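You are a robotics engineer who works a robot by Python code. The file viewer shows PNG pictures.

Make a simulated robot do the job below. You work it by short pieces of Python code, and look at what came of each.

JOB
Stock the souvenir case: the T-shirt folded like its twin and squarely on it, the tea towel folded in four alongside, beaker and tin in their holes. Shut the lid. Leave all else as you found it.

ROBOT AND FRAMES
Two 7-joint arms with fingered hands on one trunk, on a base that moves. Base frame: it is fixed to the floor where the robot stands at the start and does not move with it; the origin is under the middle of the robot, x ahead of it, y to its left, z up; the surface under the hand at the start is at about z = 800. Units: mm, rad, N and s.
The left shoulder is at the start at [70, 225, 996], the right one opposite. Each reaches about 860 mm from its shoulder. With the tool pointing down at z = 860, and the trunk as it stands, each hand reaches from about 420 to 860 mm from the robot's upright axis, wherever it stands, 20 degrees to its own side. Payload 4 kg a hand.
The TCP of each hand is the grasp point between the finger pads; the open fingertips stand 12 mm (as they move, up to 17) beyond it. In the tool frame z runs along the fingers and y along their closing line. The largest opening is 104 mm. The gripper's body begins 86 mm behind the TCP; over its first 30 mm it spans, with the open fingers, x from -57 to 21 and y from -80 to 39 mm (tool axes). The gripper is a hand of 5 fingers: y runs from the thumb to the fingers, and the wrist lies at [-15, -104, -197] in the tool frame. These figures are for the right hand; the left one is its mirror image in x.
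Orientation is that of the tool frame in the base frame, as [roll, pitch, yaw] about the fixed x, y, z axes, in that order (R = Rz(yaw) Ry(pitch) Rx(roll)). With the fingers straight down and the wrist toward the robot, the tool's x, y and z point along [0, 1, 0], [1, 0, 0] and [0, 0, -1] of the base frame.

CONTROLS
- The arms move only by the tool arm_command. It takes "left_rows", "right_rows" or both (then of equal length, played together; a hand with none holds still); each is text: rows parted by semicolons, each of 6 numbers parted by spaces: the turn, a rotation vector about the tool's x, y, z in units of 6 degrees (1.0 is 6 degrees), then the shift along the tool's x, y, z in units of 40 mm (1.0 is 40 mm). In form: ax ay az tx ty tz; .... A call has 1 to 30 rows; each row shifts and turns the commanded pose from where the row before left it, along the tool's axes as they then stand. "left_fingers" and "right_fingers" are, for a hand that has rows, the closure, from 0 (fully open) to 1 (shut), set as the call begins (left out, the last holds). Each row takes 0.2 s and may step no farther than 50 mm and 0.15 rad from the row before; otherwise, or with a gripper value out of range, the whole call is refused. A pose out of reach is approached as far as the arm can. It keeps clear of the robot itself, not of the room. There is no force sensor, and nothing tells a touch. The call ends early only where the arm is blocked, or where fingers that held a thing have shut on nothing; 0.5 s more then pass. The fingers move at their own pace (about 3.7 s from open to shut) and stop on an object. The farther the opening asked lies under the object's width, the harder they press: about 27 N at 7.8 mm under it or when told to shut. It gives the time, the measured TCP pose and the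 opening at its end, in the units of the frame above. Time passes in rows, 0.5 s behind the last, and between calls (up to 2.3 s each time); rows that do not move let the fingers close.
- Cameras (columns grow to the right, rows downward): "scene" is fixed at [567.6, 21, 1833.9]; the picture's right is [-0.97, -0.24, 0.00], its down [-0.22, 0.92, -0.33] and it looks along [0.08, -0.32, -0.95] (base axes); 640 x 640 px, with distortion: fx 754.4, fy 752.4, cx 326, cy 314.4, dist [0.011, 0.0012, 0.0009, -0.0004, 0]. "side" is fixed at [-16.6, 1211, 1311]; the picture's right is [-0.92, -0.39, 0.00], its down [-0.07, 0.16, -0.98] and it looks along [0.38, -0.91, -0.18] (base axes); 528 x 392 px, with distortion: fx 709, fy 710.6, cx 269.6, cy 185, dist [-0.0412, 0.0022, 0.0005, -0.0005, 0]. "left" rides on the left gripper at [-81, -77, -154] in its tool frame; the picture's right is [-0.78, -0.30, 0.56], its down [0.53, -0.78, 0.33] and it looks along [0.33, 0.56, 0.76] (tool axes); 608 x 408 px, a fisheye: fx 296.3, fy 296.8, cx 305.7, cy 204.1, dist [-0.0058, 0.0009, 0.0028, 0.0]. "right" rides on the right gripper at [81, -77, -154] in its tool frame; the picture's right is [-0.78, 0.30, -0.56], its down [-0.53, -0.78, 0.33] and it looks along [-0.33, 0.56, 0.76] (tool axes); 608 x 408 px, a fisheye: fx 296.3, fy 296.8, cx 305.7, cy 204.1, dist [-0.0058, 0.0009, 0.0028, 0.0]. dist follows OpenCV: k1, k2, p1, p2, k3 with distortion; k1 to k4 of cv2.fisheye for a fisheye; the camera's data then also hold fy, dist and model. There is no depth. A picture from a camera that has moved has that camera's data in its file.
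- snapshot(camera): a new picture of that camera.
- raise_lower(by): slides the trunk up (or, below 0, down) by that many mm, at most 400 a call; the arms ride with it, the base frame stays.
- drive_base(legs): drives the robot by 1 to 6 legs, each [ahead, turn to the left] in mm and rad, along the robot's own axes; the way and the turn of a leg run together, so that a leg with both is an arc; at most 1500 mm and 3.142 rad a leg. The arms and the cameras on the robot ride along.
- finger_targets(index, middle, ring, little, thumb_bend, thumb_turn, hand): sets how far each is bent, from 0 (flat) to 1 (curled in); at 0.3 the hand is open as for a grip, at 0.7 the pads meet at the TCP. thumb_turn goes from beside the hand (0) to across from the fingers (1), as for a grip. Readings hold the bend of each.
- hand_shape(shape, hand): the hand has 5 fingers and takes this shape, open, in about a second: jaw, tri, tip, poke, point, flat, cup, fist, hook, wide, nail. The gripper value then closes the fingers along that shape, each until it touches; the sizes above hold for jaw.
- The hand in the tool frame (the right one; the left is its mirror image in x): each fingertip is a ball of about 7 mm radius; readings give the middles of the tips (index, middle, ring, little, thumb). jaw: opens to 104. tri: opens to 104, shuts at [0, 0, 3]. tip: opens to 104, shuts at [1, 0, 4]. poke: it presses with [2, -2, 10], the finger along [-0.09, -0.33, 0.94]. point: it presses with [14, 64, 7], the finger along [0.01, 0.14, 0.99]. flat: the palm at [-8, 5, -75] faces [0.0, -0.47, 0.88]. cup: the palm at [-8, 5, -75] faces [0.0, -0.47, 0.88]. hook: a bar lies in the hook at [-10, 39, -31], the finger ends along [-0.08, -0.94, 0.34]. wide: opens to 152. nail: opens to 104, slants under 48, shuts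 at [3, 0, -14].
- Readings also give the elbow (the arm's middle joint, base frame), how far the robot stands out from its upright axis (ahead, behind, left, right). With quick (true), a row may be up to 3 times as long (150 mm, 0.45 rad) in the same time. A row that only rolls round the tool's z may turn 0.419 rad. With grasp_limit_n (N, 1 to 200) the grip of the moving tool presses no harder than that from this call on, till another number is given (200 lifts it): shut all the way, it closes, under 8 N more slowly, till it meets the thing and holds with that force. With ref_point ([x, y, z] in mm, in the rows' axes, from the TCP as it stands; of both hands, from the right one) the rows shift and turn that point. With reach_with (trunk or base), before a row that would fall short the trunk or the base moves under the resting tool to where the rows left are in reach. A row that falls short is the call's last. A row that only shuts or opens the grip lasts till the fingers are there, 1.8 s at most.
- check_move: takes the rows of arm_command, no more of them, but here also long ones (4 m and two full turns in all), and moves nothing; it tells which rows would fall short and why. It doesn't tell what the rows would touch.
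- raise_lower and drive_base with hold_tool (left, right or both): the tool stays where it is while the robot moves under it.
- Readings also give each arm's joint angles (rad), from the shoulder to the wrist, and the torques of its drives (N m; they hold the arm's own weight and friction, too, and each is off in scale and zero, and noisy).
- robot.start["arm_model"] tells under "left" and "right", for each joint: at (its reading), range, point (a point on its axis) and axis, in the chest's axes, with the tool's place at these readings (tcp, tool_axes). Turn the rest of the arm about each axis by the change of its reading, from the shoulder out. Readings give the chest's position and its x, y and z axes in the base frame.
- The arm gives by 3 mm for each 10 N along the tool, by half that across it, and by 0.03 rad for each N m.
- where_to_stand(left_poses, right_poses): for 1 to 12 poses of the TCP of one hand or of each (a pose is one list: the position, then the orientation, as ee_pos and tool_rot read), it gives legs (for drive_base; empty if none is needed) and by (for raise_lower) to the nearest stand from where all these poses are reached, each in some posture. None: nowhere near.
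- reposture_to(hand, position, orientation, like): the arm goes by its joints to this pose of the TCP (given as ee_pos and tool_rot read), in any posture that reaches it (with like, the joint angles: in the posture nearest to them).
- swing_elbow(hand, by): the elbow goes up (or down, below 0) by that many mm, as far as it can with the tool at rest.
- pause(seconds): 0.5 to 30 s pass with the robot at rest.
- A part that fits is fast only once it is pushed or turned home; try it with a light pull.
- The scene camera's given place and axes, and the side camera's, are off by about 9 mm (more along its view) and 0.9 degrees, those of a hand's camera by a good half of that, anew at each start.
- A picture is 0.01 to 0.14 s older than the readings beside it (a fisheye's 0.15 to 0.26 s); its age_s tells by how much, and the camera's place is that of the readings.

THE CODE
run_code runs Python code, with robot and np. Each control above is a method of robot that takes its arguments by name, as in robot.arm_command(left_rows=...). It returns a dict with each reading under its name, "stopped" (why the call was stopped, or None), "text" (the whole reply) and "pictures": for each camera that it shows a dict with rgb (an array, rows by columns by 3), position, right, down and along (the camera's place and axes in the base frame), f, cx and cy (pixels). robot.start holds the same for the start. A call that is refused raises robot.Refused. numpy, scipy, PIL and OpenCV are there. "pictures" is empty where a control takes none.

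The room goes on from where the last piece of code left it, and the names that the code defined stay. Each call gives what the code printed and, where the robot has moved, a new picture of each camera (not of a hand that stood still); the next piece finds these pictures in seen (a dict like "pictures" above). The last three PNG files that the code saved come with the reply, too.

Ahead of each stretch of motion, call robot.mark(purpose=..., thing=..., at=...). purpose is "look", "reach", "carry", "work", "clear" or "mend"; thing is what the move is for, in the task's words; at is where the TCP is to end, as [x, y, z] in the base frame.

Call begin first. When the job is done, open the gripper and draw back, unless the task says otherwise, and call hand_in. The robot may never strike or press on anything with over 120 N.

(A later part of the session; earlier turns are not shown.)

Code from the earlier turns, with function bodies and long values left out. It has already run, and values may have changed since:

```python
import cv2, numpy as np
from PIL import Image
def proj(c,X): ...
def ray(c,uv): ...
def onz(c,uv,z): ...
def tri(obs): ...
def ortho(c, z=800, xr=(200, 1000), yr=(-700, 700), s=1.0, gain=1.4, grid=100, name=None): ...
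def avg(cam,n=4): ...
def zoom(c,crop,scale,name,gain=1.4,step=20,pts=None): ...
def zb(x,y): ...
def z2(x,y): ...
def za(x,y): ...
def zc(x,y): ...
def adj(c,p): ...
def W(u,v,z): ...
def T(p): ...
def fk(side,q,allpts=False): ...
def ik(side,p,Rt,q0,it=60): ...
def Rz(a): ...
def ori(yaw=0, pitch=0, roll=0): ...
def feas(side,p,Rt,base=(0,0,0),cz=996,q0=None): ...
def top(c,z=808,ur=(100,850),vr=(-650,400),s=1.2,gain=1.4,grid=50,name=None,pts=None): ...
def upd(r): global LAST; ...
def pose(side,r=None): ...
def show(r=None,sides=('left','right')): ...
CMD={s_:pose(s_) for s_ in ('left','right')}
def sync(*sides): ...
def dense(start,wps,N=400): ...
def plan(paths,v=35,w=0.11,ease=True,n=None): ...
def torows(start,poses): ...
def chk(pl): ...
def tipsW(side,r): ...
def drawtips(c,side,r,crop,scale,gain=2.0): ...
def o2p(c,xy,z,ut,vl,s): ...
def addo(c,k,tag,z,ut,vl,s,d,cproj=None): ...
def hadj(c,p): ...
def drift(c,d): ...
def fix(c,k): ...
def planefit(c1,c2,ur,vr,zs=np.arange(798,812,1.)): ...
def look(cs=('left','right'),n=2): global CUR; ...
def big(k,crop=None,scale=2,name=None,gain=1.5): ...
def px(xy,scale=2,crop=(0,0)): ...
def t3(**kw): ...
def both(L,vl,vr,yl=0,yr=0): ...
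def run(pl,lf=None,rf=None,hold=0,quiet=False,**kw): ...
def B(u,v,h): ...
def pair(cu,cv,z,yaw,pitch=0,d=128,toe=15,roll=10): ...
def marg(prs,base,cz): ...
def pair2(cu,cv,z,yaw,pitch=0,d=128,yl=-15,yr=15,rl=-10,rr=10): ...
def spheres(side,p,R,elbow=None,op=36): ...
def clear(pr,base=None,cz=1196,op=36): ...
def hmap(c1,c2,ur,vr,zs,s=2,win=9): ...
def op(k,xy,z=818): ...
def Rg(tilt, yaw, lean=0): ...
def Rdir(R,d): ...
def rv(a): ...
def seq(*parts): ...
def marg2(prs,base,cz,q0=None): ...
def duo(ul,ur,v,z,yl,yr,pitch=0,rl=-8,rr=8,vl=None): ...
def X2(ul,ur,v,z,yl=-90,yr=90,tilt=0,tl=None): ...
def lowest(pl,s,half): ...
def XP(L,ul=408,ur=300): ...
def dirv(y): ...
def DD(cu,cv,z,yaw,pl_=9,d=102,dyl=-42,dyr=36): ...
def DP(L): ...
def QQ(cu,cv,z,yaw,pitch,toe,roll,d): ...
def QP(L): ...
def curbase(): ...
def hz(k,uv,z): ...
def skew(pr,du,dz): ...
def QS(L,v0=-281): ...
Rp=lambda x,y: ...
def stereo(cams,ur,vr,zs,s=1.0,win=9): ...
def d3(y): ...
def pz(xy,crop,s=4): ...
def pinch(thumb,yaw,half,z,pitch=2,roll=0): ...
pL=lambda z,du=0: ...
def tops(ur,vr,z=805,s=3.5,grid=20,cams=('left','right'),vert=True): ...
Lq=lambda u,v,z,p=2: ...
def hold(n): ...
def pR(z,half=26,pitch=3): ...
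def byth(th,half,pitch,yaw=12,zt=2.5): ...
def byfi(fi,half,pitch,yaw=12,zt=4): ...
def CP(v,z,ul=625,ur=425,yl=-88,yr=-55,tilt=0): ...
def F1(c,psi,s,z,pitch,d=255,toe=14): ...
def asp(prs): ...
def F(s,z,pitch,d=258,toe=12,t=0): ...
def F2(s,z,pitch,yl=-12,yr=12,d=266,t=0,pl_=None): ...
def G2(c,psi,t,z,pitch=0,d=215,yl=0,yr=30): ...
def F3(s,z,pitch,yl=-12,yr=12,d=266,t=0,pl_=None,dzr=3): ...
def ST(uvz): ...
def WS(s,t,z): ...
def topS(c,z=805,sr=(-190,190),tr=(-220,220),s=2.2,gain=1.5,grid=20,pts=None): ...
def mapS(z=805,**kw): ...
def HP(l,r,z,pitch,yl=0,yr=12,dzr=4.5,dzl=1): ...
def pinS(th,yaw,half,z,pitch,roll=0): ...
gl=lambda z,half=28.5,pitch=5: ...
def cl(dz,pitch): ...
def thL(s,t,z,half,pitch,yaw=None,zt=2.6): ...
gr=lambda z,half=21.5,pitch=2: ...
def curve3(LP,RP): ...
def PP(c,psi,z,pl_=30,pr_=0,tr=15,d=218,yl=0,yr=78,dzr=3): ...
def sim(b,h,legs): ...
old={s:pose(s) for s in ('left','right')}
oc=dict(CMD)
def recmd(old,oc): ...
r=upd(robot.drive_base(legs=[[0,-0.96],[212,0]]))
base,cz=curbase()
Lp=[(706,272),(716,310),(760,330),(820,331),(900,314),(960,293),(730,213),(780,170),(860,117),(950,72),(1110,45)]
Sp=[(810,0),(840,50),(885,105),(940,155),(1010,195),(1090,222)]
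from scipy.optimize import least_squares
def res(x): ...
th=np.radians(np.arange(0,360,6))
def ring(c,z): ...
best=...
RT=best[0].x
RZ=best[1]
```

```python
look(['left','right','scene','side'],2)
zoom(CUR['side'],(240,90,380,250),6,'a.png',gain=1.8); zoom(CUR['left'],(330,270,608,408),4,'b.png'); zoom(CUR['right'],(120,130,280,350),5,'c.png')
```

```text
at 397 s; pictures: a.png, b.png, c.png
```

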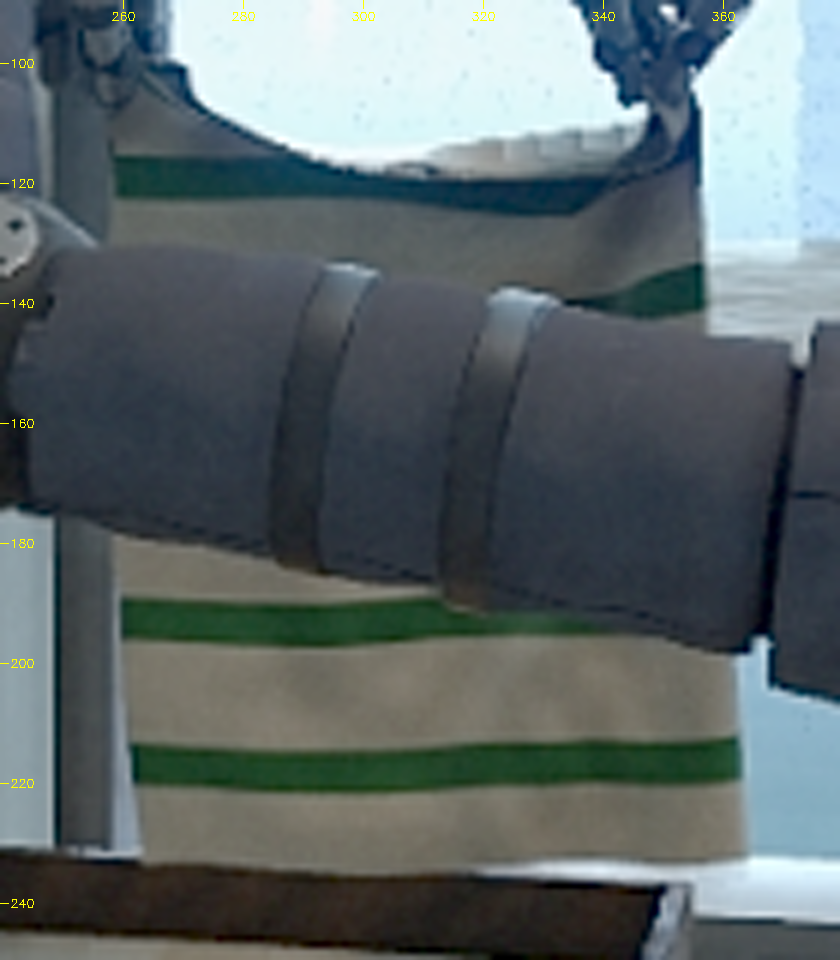

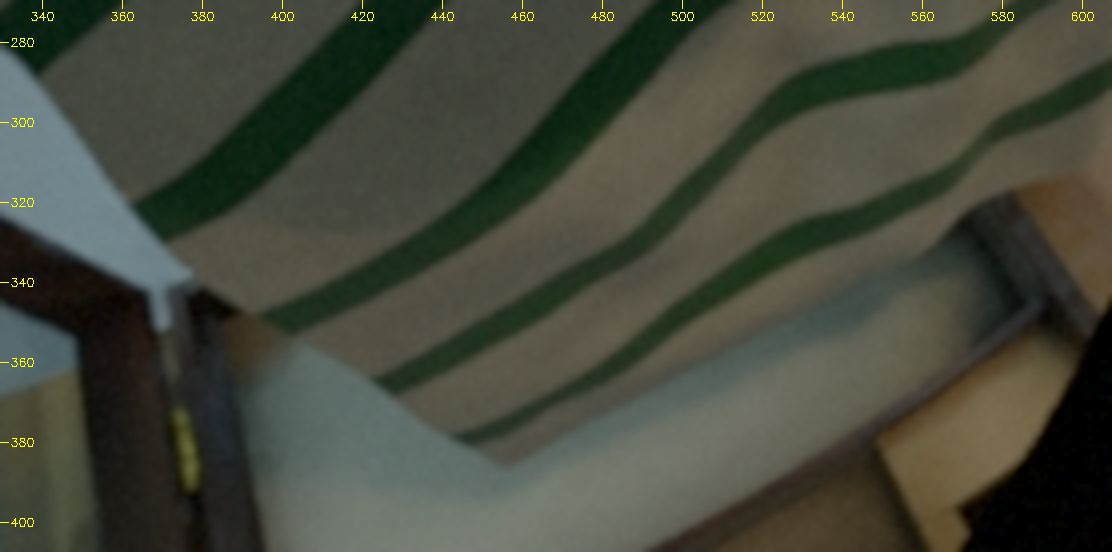

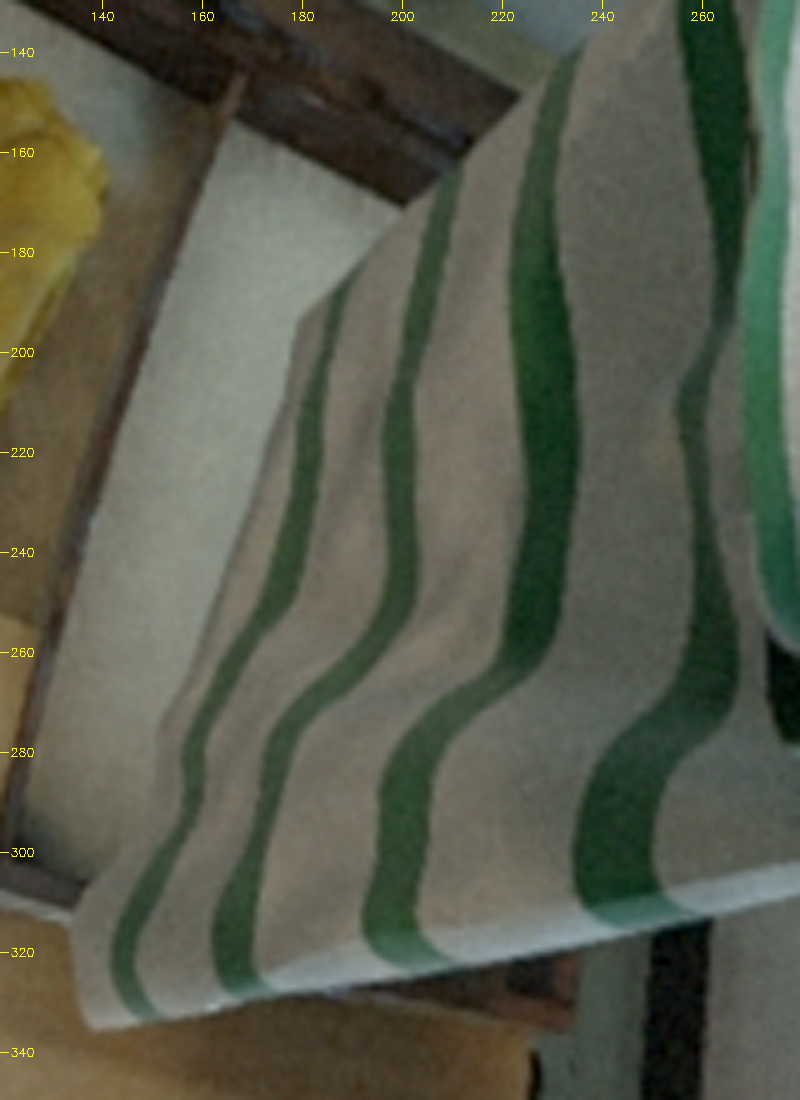

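```python
print('hem corner',t3(left=(456,386),right=(179,193.5),side=(263.5,233.5)))
print('crease',t3(right=(138,335),side=(363.5,232.5),scene=px((1056,618))))
print('s6 hem',t3(left=(443,379),right=(190,184),side=(262,217)))
def obst(pr):
    """least gap of the hands' spheres to the side table and to the lid's plane"""
    g1=g2=1e9
    for s in pr:
        for c,r in spheres(s,*pr[s],None,8):
            q=T(c); dr=np.hypot(q[0]-263,q[1]+884)-289; dz=max(1053-q[2],q[2]-1082,0)
            g1=min(g1,(np.hypot(max(dr,0),dz) if dr>0 or dz>0 else dr)-r)
            if q[2]<1230: g2=min(g2,(706+(q[2]-850)*0.165-q[0])*0.987-r)
    return round(g1),round(g2)
for v,z,tr in [(-580,975,10),(-575,975,25),(-570,975,30),(-540,1010,25),(-540,950,20)]:
    pr=PP((532,v),-90,z,30,5,tr,d=222); print(v,z,tr,obst(pr),marg([pr],base,cz).round(2))
```

```text
hem corner (array([ 574., -441.,  888.]), [0.7, 0.6, 0.3])
crease (array([ 330., -425.,  907.]), [4.7, 0.9, 4.7])
s6 hem (array([ 579., -443.,  927.]), [2.7, 2.9, 1.2])
-580 975 10 (5, 32) [0.81 0.84]
-575 975 25 (34, 32) [0.83 0.75]
-570 975 30 (46, 32) [0.85 0.72]
-540 1010 25 (51, 38) [0.96 0.72]
-540 950 20 (59, 28) [0.95 0.72]
at 397 s; pictures: none, as the robot has not moved
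```

```python
def CQ(vl,zl,vr,zr,pl_=30,tr=10,ul=640,ur=418,yl=0,yr=78,pr_=5):
    a=PP((528,0),-90,0,pl_,pr_,tr,yl=yl,yr=yr)
    return {'left':(W(ul,vl,zl+2.5),a['left'][1]),'right':(W(ur,vr,zr+4),a['right'][1])}
p1=[CQ(-428,1185,-437,1169),CQ(-427,1142,-436,1126)]
p2=[CQ(-446,1122,-452,1106,30,13),CQ(-488,1086,-491,1070,30,20),CQ(-540,1030,-540,1014,30,28),CQ(-592,960,-587,944,30,32)]
robot.mark(purpose='work',thing='tea towel',at=list(map(float,W(640,-435,840))))
pl=seq((asp(p1),dict(v=14)),(asp(p2),dict(v=20)))
pp=[{'left':a,'right':b_} for a,b_ in zip(pl['left'],pl['right'])]
t=chk(pl); print(t[:30],len(pp),[obst(p) for p in pp],min(clear(p,base,cz,8)[0] for p in pp))
for p in pp[-8::2]:
    for s in p:
        q,e,m,pts=feas(s,*p[s],base,cz,LAST[s+'_joint angles']); print(s,T(Rz(base[2])@pts[3]+np.array([base[0],base[1],cz])).round(0),round(m,2),end=' ')
    print()
```

```text
every row is in reach
left fin 25 [(189, 122), (188, 109), (185, 94), (182, 82), (178, 74), (173, 72), (167, 70), (161, 68), (156, 66), (153, 65), (148, 64), (137, 62), (124, 60), (110, 56), (96, 54), (84, 52), (73, 50), (63, 48), (54, 45), (46, 43), (43, 41), (45, 38), (41, 36), (35, 34), (33, 33)] 121
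left [ 522.  -70. 1076.] 1.01 right [  39. -608. 1216.] 0.71 
left [ 515.  -91. 1065.] 0.94 right [  37. -616. 1194.] 0.7 
left [ 507. -114. 1053.] 0.86 right [  33. -625. 1170.] 0.7 
left [ 496. -136. 1043.] 0.79 right [  30. -630. 1148.] 0.71
at 397 s; pictures: scene, side
```

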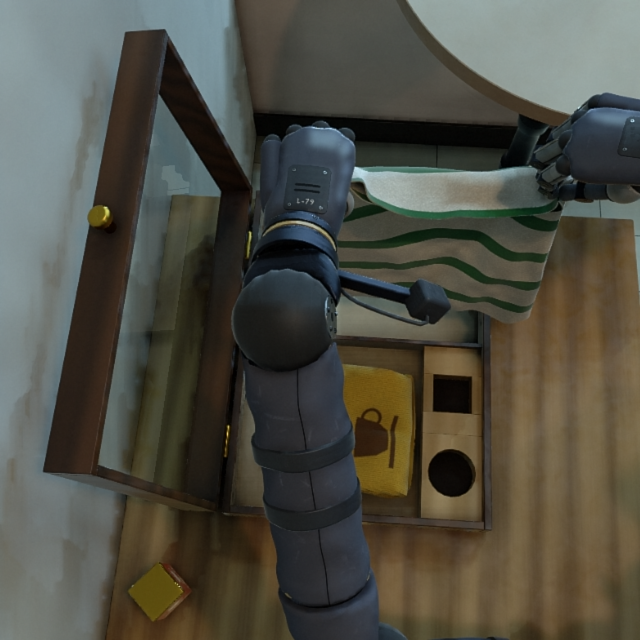

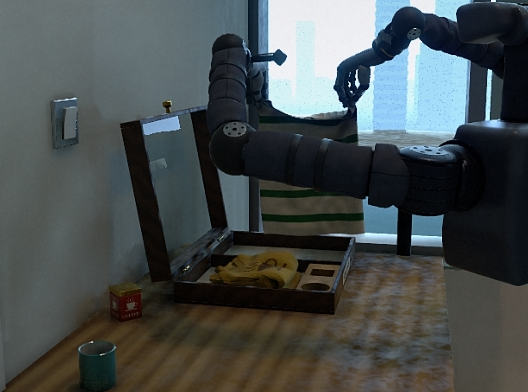

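```python
def tablegap(c,r):
    q=T(c); dr=np.hypot(q[0]-263,q[1]+884)-289; dz=max(1053-q[2],q[2]-1082,0)
    return (np.hypot(max(dr,0),dz) if dr>0 or dz>0 else dr)-r
def armgap(pps,czz,side='right'):
    q=LAST[side+'_joint angles']; o=[]
    for p in pps:
        q,e,m,pts=feas(side,*p[side],base,czz,q); el=Rz(base[2])@pts[3]+np.array([base[0],base[1],czz])
        o.append((round(min(tablegap(c,r) for c,r in spheres(side,*p[side],el,8)[-5:])),round(m,2)))
    return o
ret=[CQ(-545,935,-548,919,25,25),CQ(-490,882,-497,868,18,12),CQ(-450,850,-464,842,12,0),CQ(-432,835,-448,832,10,-5)]
for czz in (1106,1150,1190): print(czz,armgap(pp[::3]+[pp[-1]]+ret,czz),marg(pp[::6]+ret,base,czz)[::2].round(2))
```

```text
1106 [(200, np.float64(0.62)), (186, np.float64(0.66)), (171, np.float64(0.66)), (156, np.float64(0.67)), (140, np.float64(0.7)), (115, np.float64(0.71)), (78, np.float64(0.7)), (36, np.float64(0.7)), (6, np.float64(0.72)), (1, np.float64(0.72)), (-3, np.float64(0.69)), (1, np.float64(0.69)), (11, np.float64(0.71)), (20, np.float64(0.72))] [0.94 0.92 1.01 0.94 0.74 0.87 0.98 1.06 1.04]
1150 [(220, np.float64(0.66)), (205, np.float64(0.69)), (188, np.float64(0.68)), (172, np.float64(0.68)), (154, np.float64(0.71)), (125, np.float64(0.69)), (85, np.float64(0.68)), (40, np.float64(0.7)), (9, np.float64(0.73)), (5, np.float64(0.73)), (1, np.float64(0.71)), (8, np.float64(0.73)), (19, np.float64(0.75)), (28, np.float64(0.76))] [1.02 1.   1.09 0.95 0.72 0.85 0.96 1.02 1.05]
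1190 [(239, np.float64(0.63)), (221, np.float64(0.7)), (203, np.float64(0.69)), (185, np.float64(0.69)), (165, np.float64(0.68)), (132, np.float64(0.66)), (88, np.float64(0.67)), (43, np.float64(0.71)), (13, np.float64(0.76)), (9, np.float64(0.75)), (8, np.float64(0.74)), (19, np.float64(0.77)), (29, np.float64(0.78)), (37, np.float64(0.77))] [1.04 1.06 1.13 0.94 0.66 0.82 0.92 0.98 1.01]
at 397 s; pictures: none, as the robot has not moved
```

```python
p2=[CQ(-446,1122,-452,1106,30,13,yr=72),CQ(-488,1086,-491,1070,30,19,yr=63),CQ(-540,1030,-540,1014,30,25,yr=54),CQ(-592,960,-587,944,30,28,yr=48)]
ret=[CQ(-545,935,-548,919,25,22,yr=50),CQ(-490,882,-497,868,18,12,yr=56),CQ(-450,850,-464,842,12,0,yr=64),CQ(-432,835,-448,832,10,-5,yr=70)]
print([a for a,b_ in armgap(p1+p2+ret,cz)],[obst(p) for p in p2+ret],[clear(p,base,cz,8)[0] for p in p2+ret])
pl=plan(asp(p1),v=13)
t=chk(pl); print(t[:30])
if t.startswith('every row'):
    run(pl)
    print('elbows',T(np.array(LAST['left_elbow'])),T(np.array(LAST['right_elbow'])))
    look(['left','right','scene'],1)
    big('left',name='b.png'); big('right',name='c.png'); big('scene',crop=(220,130,580,400),scale=3,name='a.png')
```

```text
[177, 157, 155, 144, 99, 30, 22, -3, -3, 4] [(132, 62), (90, 53), (46, 44), (30, 33), (64, 31), (120, 23), (118, 17), (107, 15)] [142, 131, 116, 108, 109, 118, 133, 145]
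every row is in reach
left fin
t 399.7 stopped None base [16.2, -120.3, -0.571] chest [19.6, -117.7, 1106.6]
left uvz [ 639.6 -428.8 1141.6] yaw/pitch/roll [-90.   29.8  -0.1] w 0.0 q [1.567, 0.833, -1.049, 1.304, 1.852, -0.977, -0.412]
    tips [[-7.4, 4.0, 5.2], [9.2, -3.5, 3.2], [28.5, 0.6, -0.6], [42.6, 0.7, -12.3], [0.9, -5.9, 2.6]] tq [17.72, 0.39, 6.0, 0.28, 0.34, 1.03, 0.23]
right uvz [ 419.2 -437.9 1124.9] yaw/pitch/roll [-11.3   6.7  -9.8] w 4.2 q [2.1, 0.281, -1.559, 1.686, 1.4, -1.3, 0.895]
    tips [[2.2, 8.8, 1.9], [-11.3, 7.4, 2.7], [-27.6, 3.1, 0.4], [-43.6, 4.3, -11.7], [-1.5, -3.1, 0.1]] tq [14.65, 0.97, 6.9, -3.23, -0.64, 0.34, -0.07]
   err left [-0.4 -1.8 -2.9] [ 0.15  0.14 -0.07]
   err right [ 1.2 -1.9 -5.1] [ 0.05  0.3  -0.31]
elbows [ 533.01257578    5.96607565 1116.        ] [  48.13179378 -574.38952848 1269.        ]
at 400 s; pictures: scene, right, left, side, b.png, c.png, a.png
```

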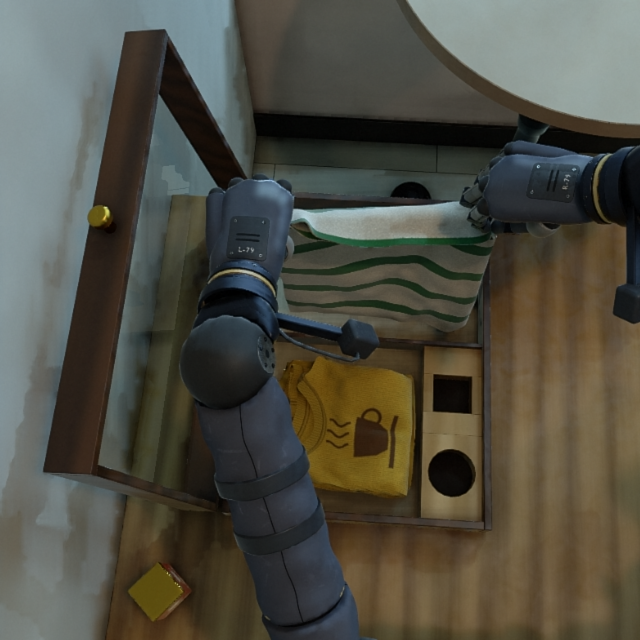

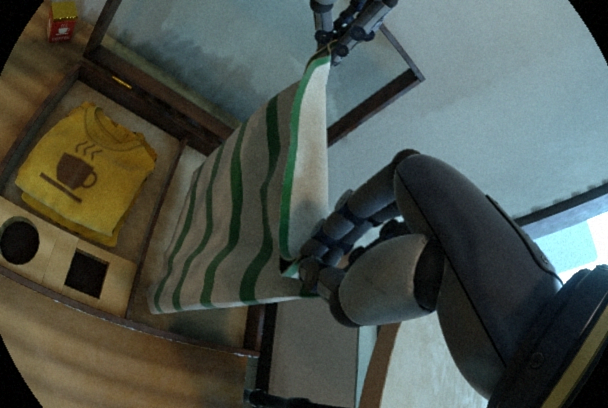

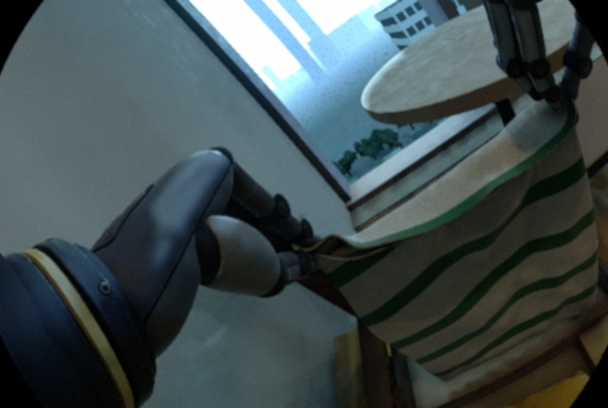

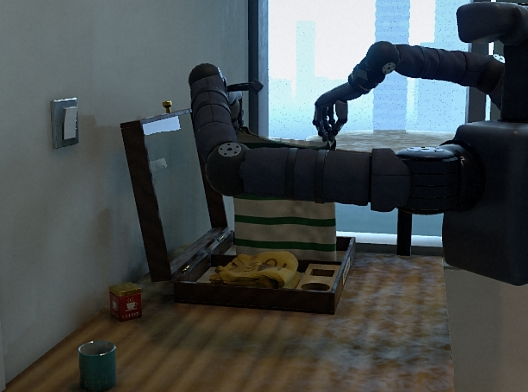

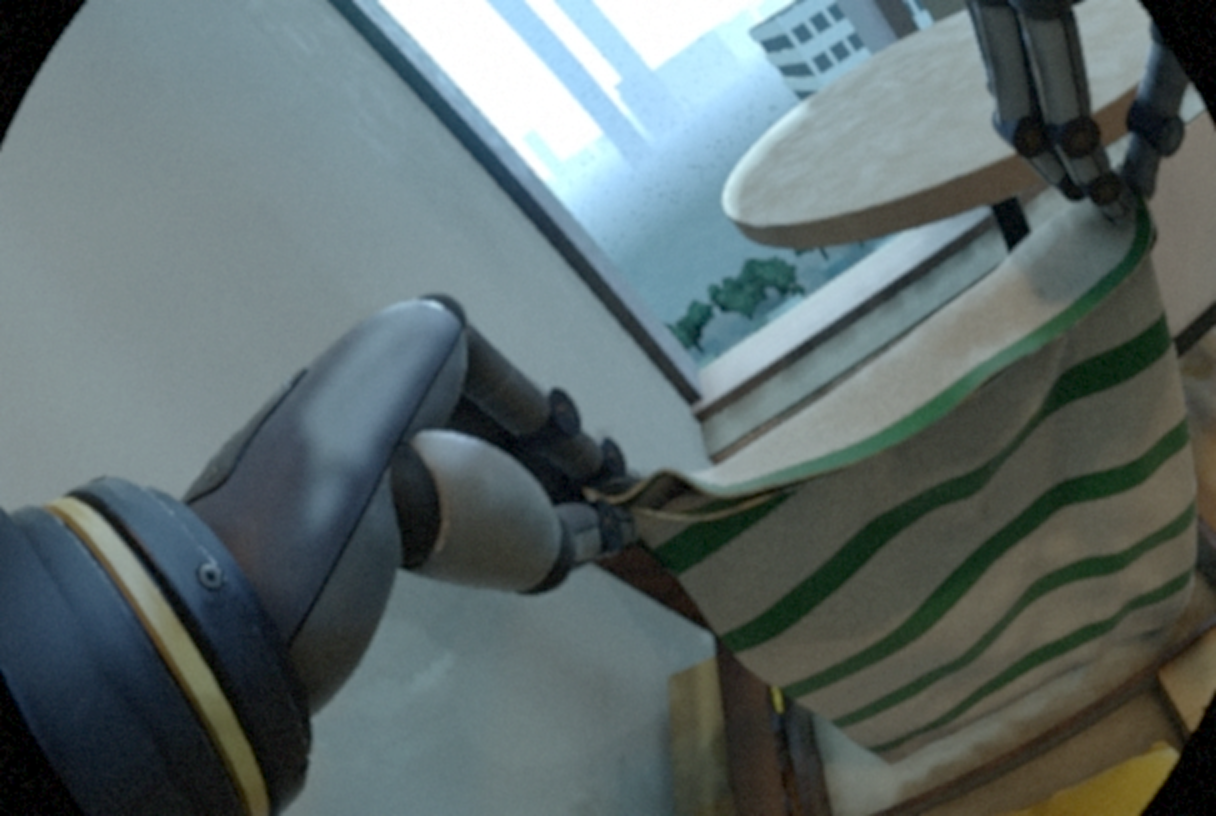

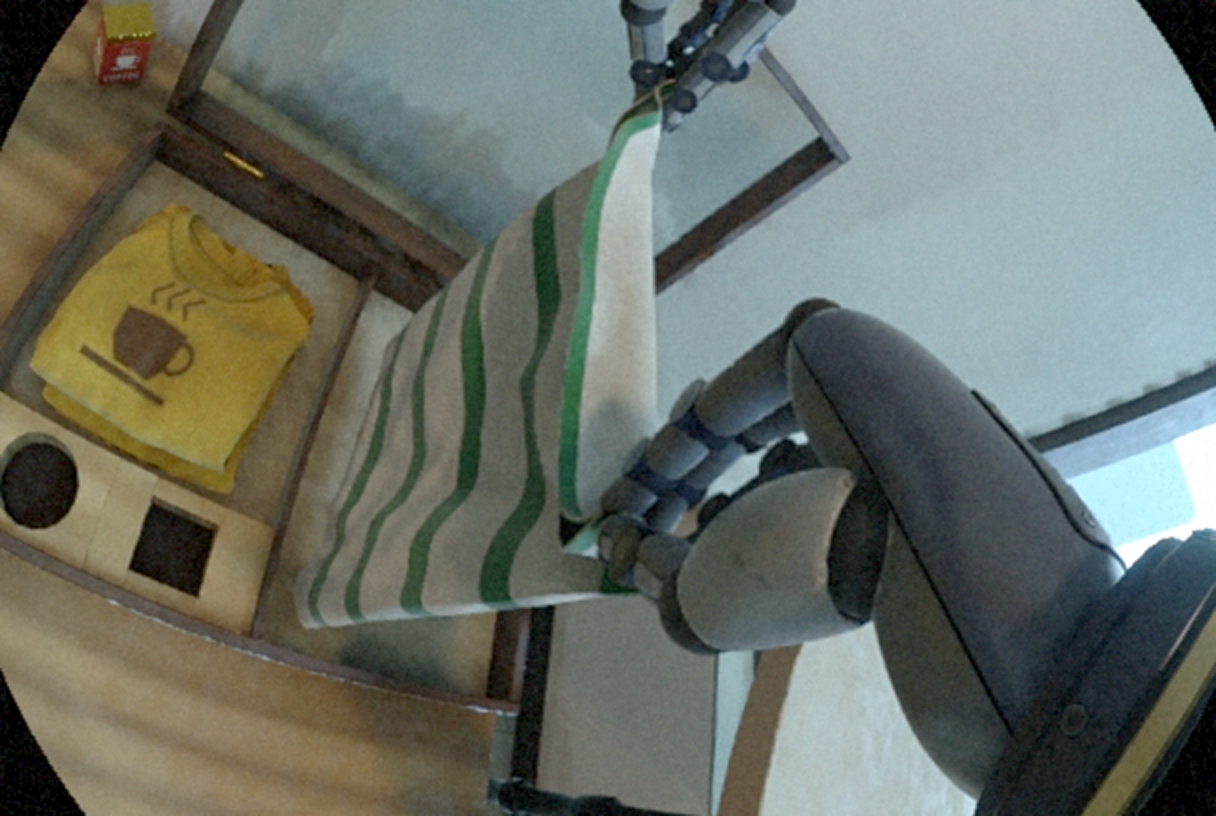

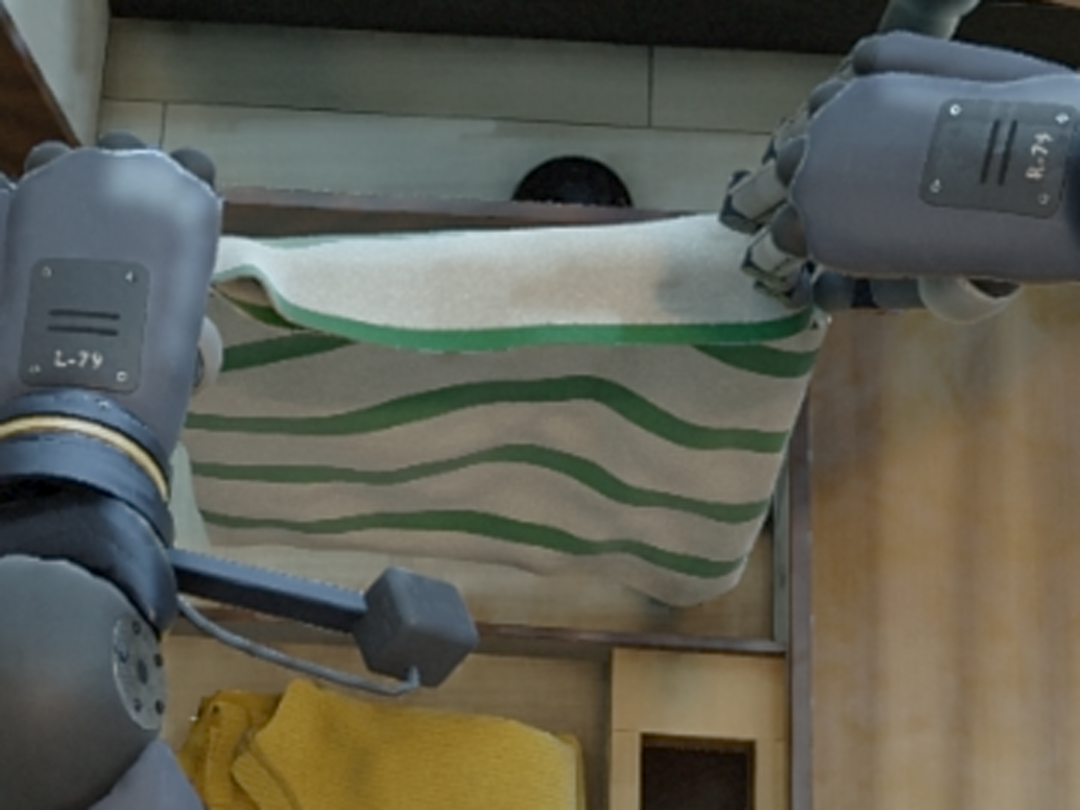

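```python
pl=plan(asp(p2[:3]),v=20)
t=chk(pl); print(t[:30])
def realgap():
    el=np.array(LAST['right_elbow'],float); return T(el).round(0),round(min(tablegap(c,r) for c,r in spheres('right',*pose('right'),el,8)[-5:]))
if t.startswith('every row'):
    run(pl)
    print(realgap())
    q=LAST['right_joint angles']
    for p in p2[3:]+ret:
        q,e,m,pts=feas('right',*p['right'],base,cz,q); el=Rz(base[2])@pts[3]+np.array([base[0],base[1],cz]); print(T(el).round(0),[round(tablegap(c,r)) for c,r in spheres('right',*p['right'],el,8)[-5:]])
    look(['left','right','scene'],2)
    Image.fromarray(top(CUR['scene'],814,(340,730),(-640,-370),s=3,grid=20)).save('a.png'); big('right',name='c.png')
```

```text
every row is in reach
left fin
t 402.4 stopped None base [16.2, -120.3, -0.571] chest [19.7, -117.9, 1107.4]
left uvz [ 639.1 -542.1 1029.3] yaw/pitch/roll [-90.   29.8  -0.1] w 0.0 q [1.421, 0.56, -1.107, 1.056, 1.792, -0.771, -0.559]
    tips [[-7.4, 4.0, 5.2], [9.2, -3.5, 3.2], [28.5, 0.6, -0.6], [42.6, 0.7, -12.3], [0.9, -5.9, 2.6]] tq [20.0, 0.78, 5.93, 0.56, 0.24, 1.21, 0.08]
right uvz [ 417.4 -540.6 1012.6] yaw/pitch/roll [-31.6  18.5 -21.2] w 4.2 q [2.004, 0.257, -1.89, 1.81, 0.897, -1.431, 1.401]
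    tips [[2.2, 8.8, 1.9], [-11.3, 7.4, 2.7], [-27.6, 3.1, 0.4], [-43.6, 4.3, -11.7], [-1.5, -3.1, 0.1]] tq [16.22, 0.77, 6.35, -2.34, -0.82, -0.45, -0.08]
   err left [-0.9 -2.1 -3.2] [ 0.15  0.14 -0.07]
   err right [-0.6 -0.6 -5.4] [ 0.21  0.51 -0.1 ]
(array([  66., -582., 1237.]), 104)
[  70. -605. 1163.] [73, 46, 32, 33, 43]
[  78. -603. 1144.] [89, 56, 33, 23, 26]
[  79. -605. 1102.] [99, 61, 30, 7, -3]
[  59. -615. 1064.] [81, 47, 21, 3, -3]
[  46. -617. 1041.] [73, 42, 19, 6, 4]
at 403 s; pictures: scene, right, left, side, a.png, c.png
```

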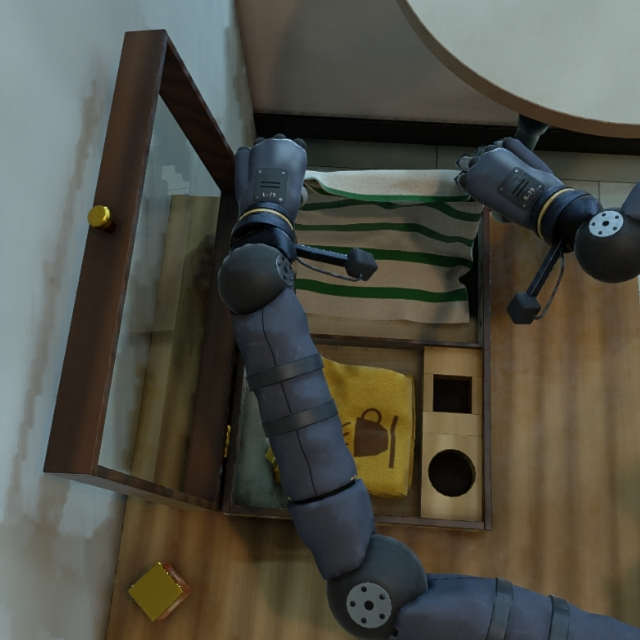

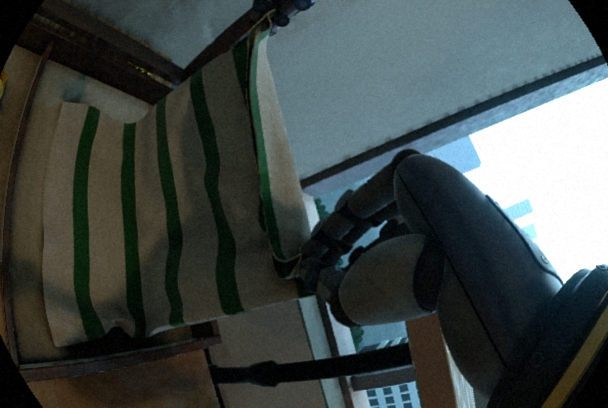

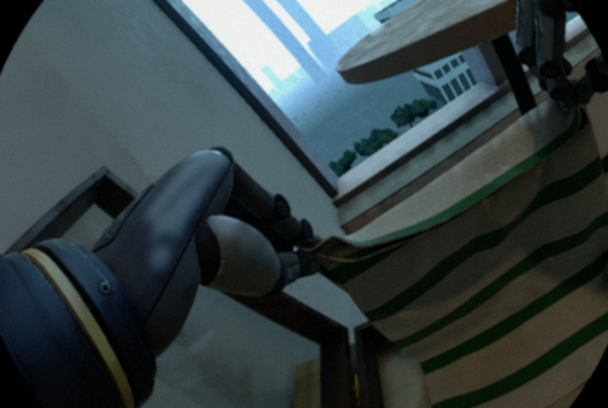

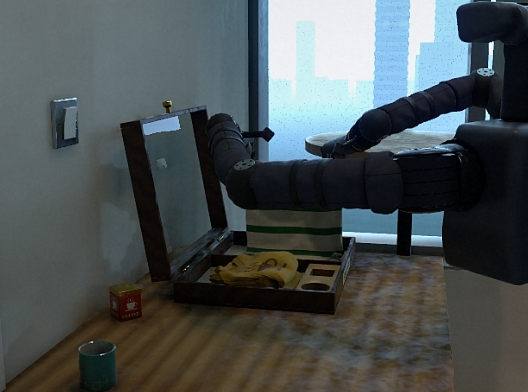

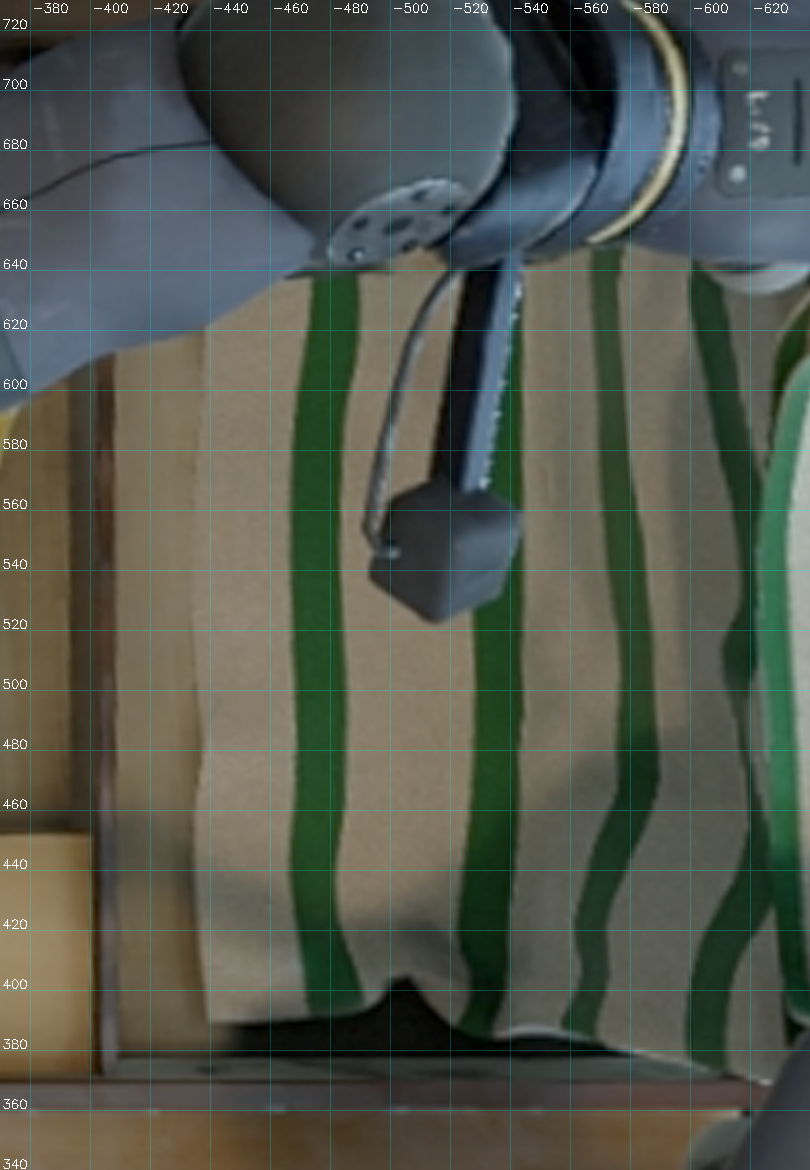

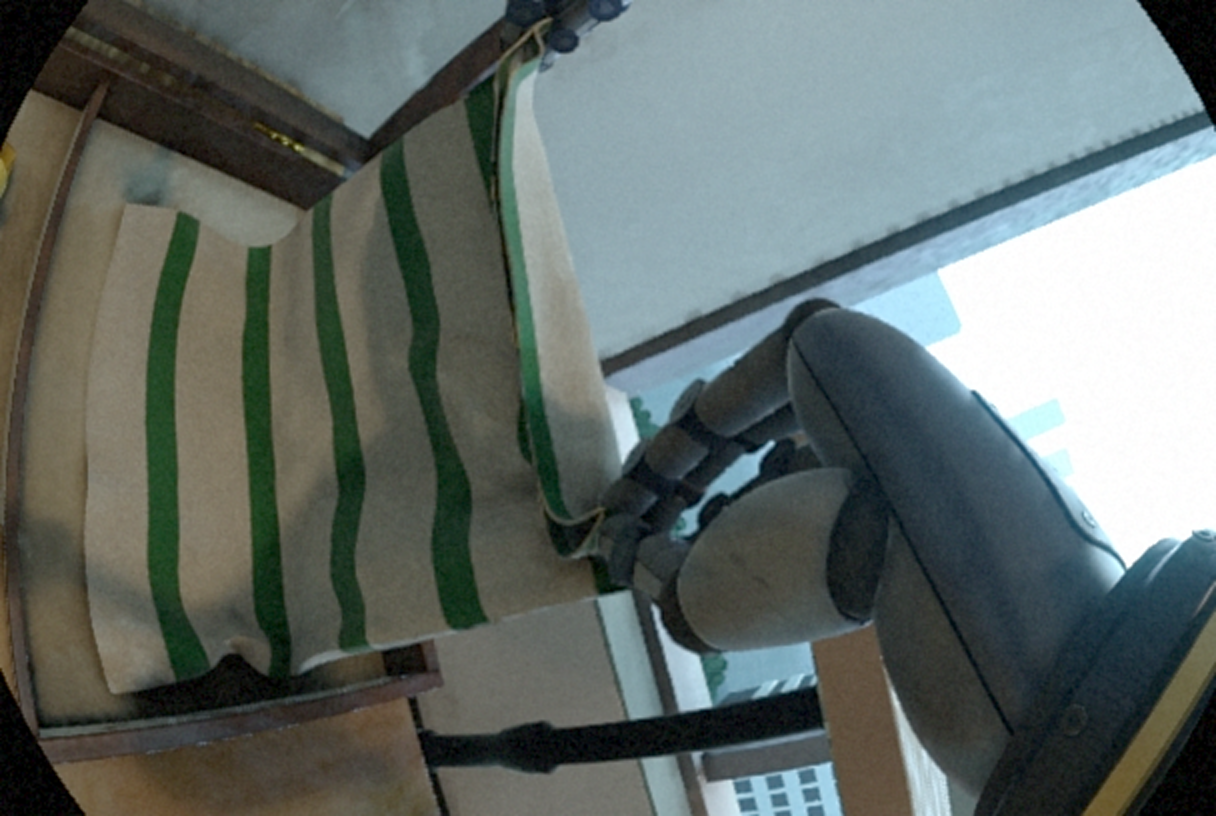

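```python
r=upd(robot.swing_elbow(hand='right',by=90)); print(realgap(),T(pose('right')[0]-CMD['right'][0]).round(1),LAST['right_joint angles'])
turn=[CQ(-580,990,-577,974,30,30,yr=50,ul=638,ur=416),CQ(-602,958,-595,942,30,34,yr=48,ul=637,ur=415)]
ret=[CQ(-565,935,-565,919,26,27,yr=50,ul=636,ur=414),CQ(-520,900,-524,885,20,17,yr=54,ul=635,ur=413)]
pl=seq((asp(turn),dict(v=18)),(asp(ret),dict(v=18)))
pp=[{'left':a,'right':b_} for a,b_ in zip(pl['left'],pl['right'])]
t=chk(pl); g=[a for a,b_ in armgap(pp,cz)]; o=[obst(p) for p in pp]; print(t[:30],g,o)
if t.startswith('every row') and min(g)>25 and min(x[0] for x in o)>18:
    run(pl); print(realgap())
    look(['left','right','scene'],2)
    Image.fromarray(top(CUR['scene'],814,(340,730),(-640,-370),s=3,grid=20)).save('a.png'); big('right',name='c.png'); big('left',name='b.png')
```

```text
(array([  70., -506., 1327.]), 149) [-0.   0.4 -5. ] [2.337, 0.072, -2.271, 1.808, 1.126, -1.091, 1.623]
every row is in reach
left fin [106, 86, 71, 59, 46, 33, 22, 16, 15, 14, 14, 13, 11, 7, 3, 1] [(42, 44), (37, 43), (35, 42), (30, 41), (24, 39), (24, 38), (27, 36), (30, 36), (34, 36), (41, 35), (51, 35), (60, 35), (70, 34), (80, 32), (89, 31), (94, 30)]
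at 404 s; pictures: scene, side
```

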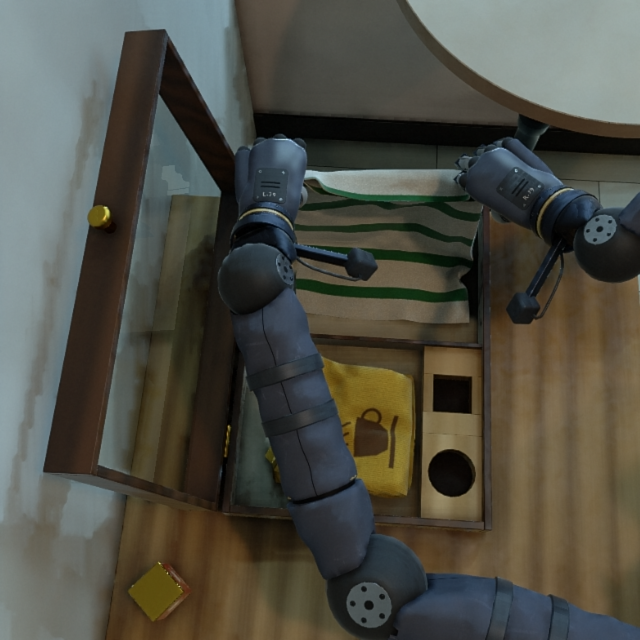

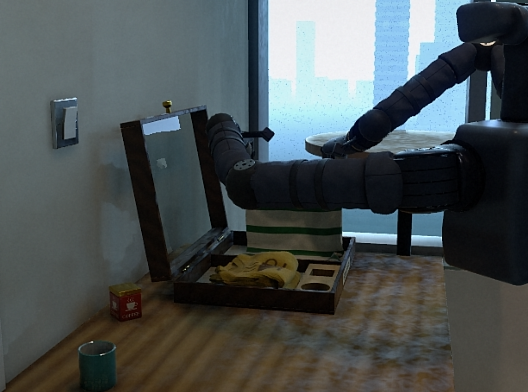

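```python
pl=plan(asp(turn),v=18)
run(pl); print(realgap())
look(['left','right','scene'],2)
Image.fromarray(top(CUR['scene'],814,(340,730),(-660,-370),s=3,grid=20)).save('a.png'); big('right',name='c.png')
```

```text
t 406.7 stopped None base [16.2, -120.3, -0.571] chest [19.5, -117.7, 1106.6]
left uvz [ 636.  -603.6  957.6] yaw/pitch/roll [-90.   29.9  -0.1] w 0.0 q [1.36, 0.34, -1.105, 0.754, 1.862, -0.698, -0.787]
    tips [[-7.4, 4.0, 5.2], [9.2, -3.5, 3.2], [28.5, 0.6, -0.6], [42.6, 0.7, -12.3], [0.9, -5.9, 2.6]] tq [21.27, 1.7, 4.57, 2.02, 0.34, 1.05, 0.13]
right uvz [ 414.1 -595.7  940.9] yaw/pitch/roll [-34.4  25.7 -27.7] w 4.0 q [1.932, 0.197, -2.143, 1.773, 0.667, -1.443, 1.628]
    tips [[2.2, 8.8, 1.9], [-11.3, 7.4, 2.7], [-27.6, 3.1, 0.4], [-43.6, 4.3, -11.7], [-1.5, -3.1, 0.1]] tq [16.19, 1.01, 5.45, -2.02, -0.7, -0.61, -0.01]
   err left [-1.  -1.6 -2.9] [ 0.09  0.13 -0.07]
   err right [-0.9 -0.7 -5.1] [ 0.27  0.69 -0.18]
(array([  88., -579., 1212.]), 56)
at 407 s; pictures: scene, right, left, side, a.png, c.png
```

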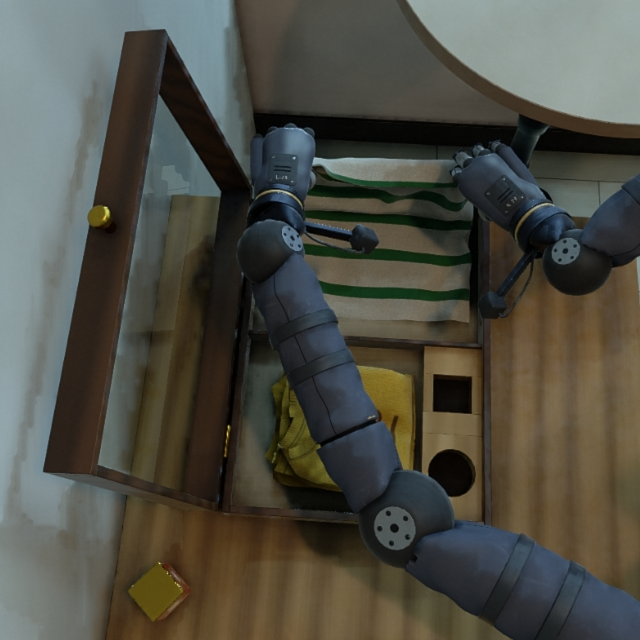

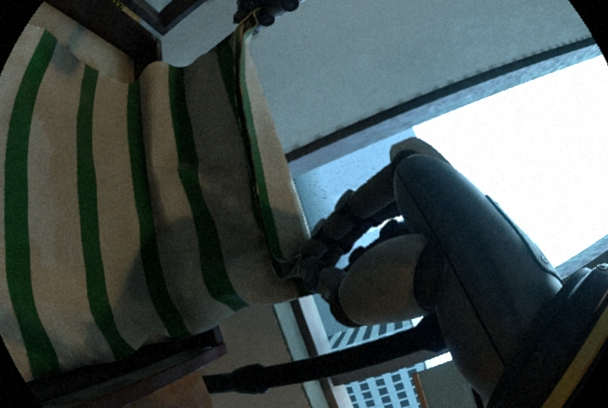

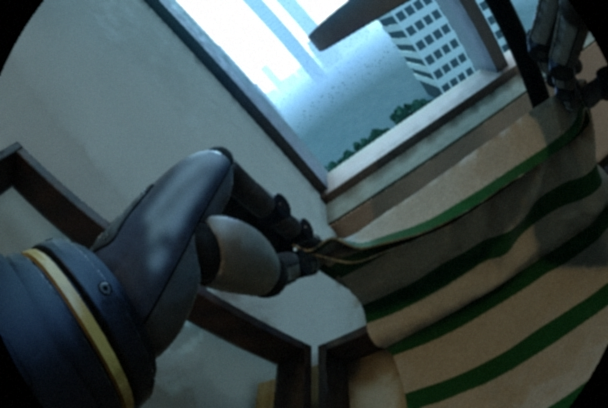

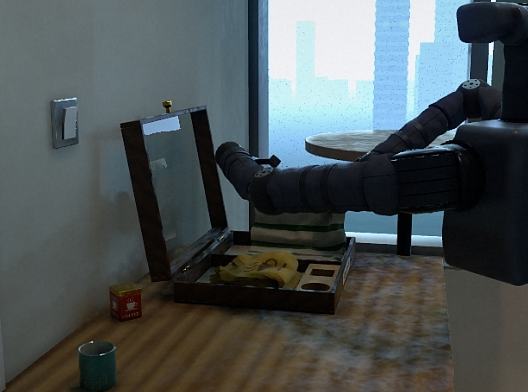

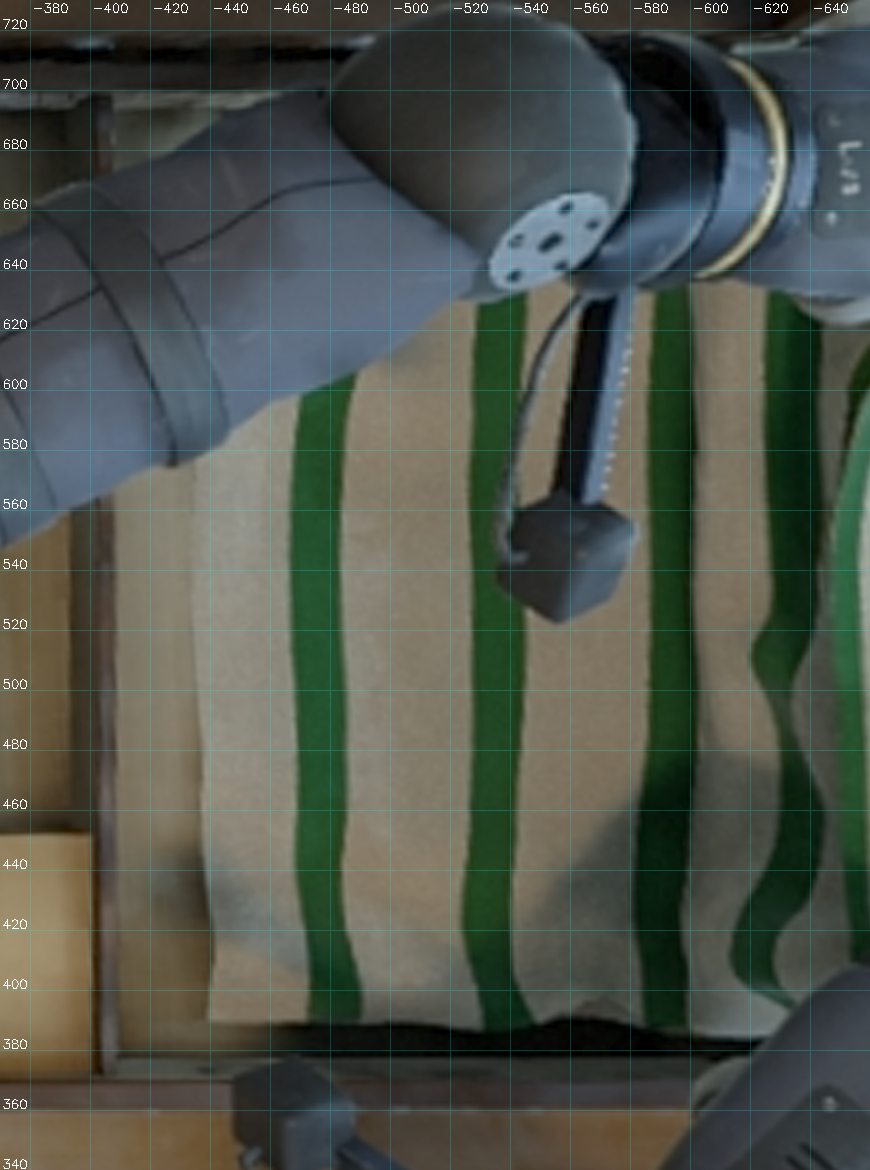

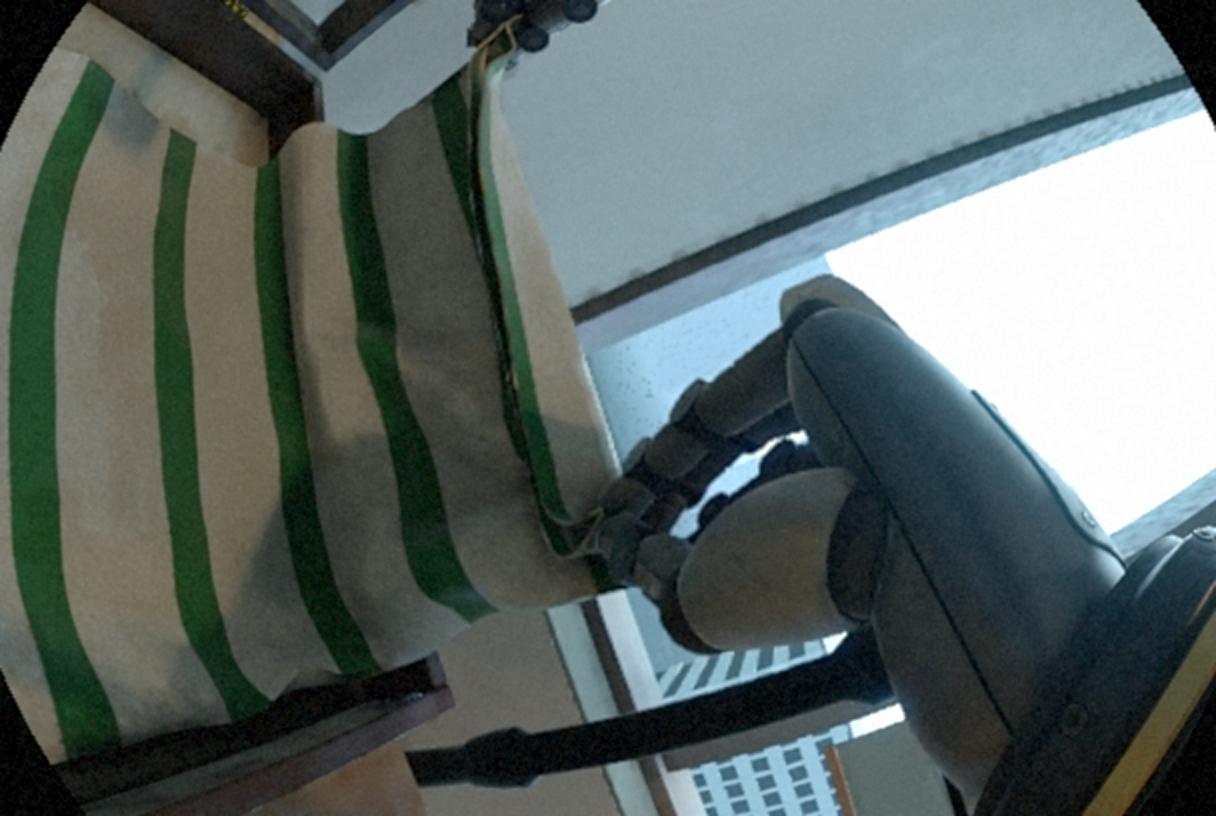

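```python
ret=[CQ(-570,938,-568,922,26,27,yr=50,ul=636,ur=414),CQ(-530,905,-533,890,20,18,yr=54,ul=635,ur=413),CQ(-485,870,-494,857,16,9,yr=60,ul=635,ur=413),CQ(-462,850,-476,845,12,0,yr=66,ul=635,ur=413),CQ(-446,838,-462,835,10,-5,yr=70,ul=635,ur=413)]
pl=plan(asp(ret),v=18); pp=[{'left':a,'right':b_} for a,b_ in zip(pl['left'],pl['right'])]
for czz in (1106,1180,1240,1280): print(czz,[a for a,b_ in armgap(pp,czz)],marg(pp[::3],base,czz)[::2].round(2))
for bb in [B(-50,-80,-43),B(-6,-121,-55)]:
    keepb=base; base=bb; print([a for a,b_ in armgap(pp,1106)],marg(pp[::3],base,1106).round(2)); base=keepb
```

```text
1106 [30, 20, 16, 13, 10, 4, 0, -4, -5, -5, -2, 2, 7, 10] [0.74 0.85 0.93 1.01 1.07]
1180 [32, 18, 13, 10, 7, 6, 7, 9, 12, 16, 20, 21, 25, 28] [0.66 0.8  0.88 0.95 1.  ]
1240 [37, 25, 24, 27, 32, 37, 41, 45, 49, 52, 51, 50, 49, 49] [0.5  0.68 0.79 0.87 0.9 ]
1280 [43, 37, 39, 45, 52, 59, 64, 68, 72, 74, 70, 65, 63, 62] [0.24 0.53 0.65 0.73 0.77]
[54, 49, 48, 48, 48, 49, 50, 51, 51, 52, 52, 51, 52, 53] [-0.59  0.59 -0.25  0.6   0.34  0.65  0.59  0.7   0.69  0.75]
[45, 38, 37, 37, 37, 38, 38, 39, 40, 41, 41, 41, 43, 45] [1.08 0.43 1.18 0.45 1.21 0.46 1.14 0.47 1.1  0.53]
at 407 s; pictures: none, as the robot has not moved
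```

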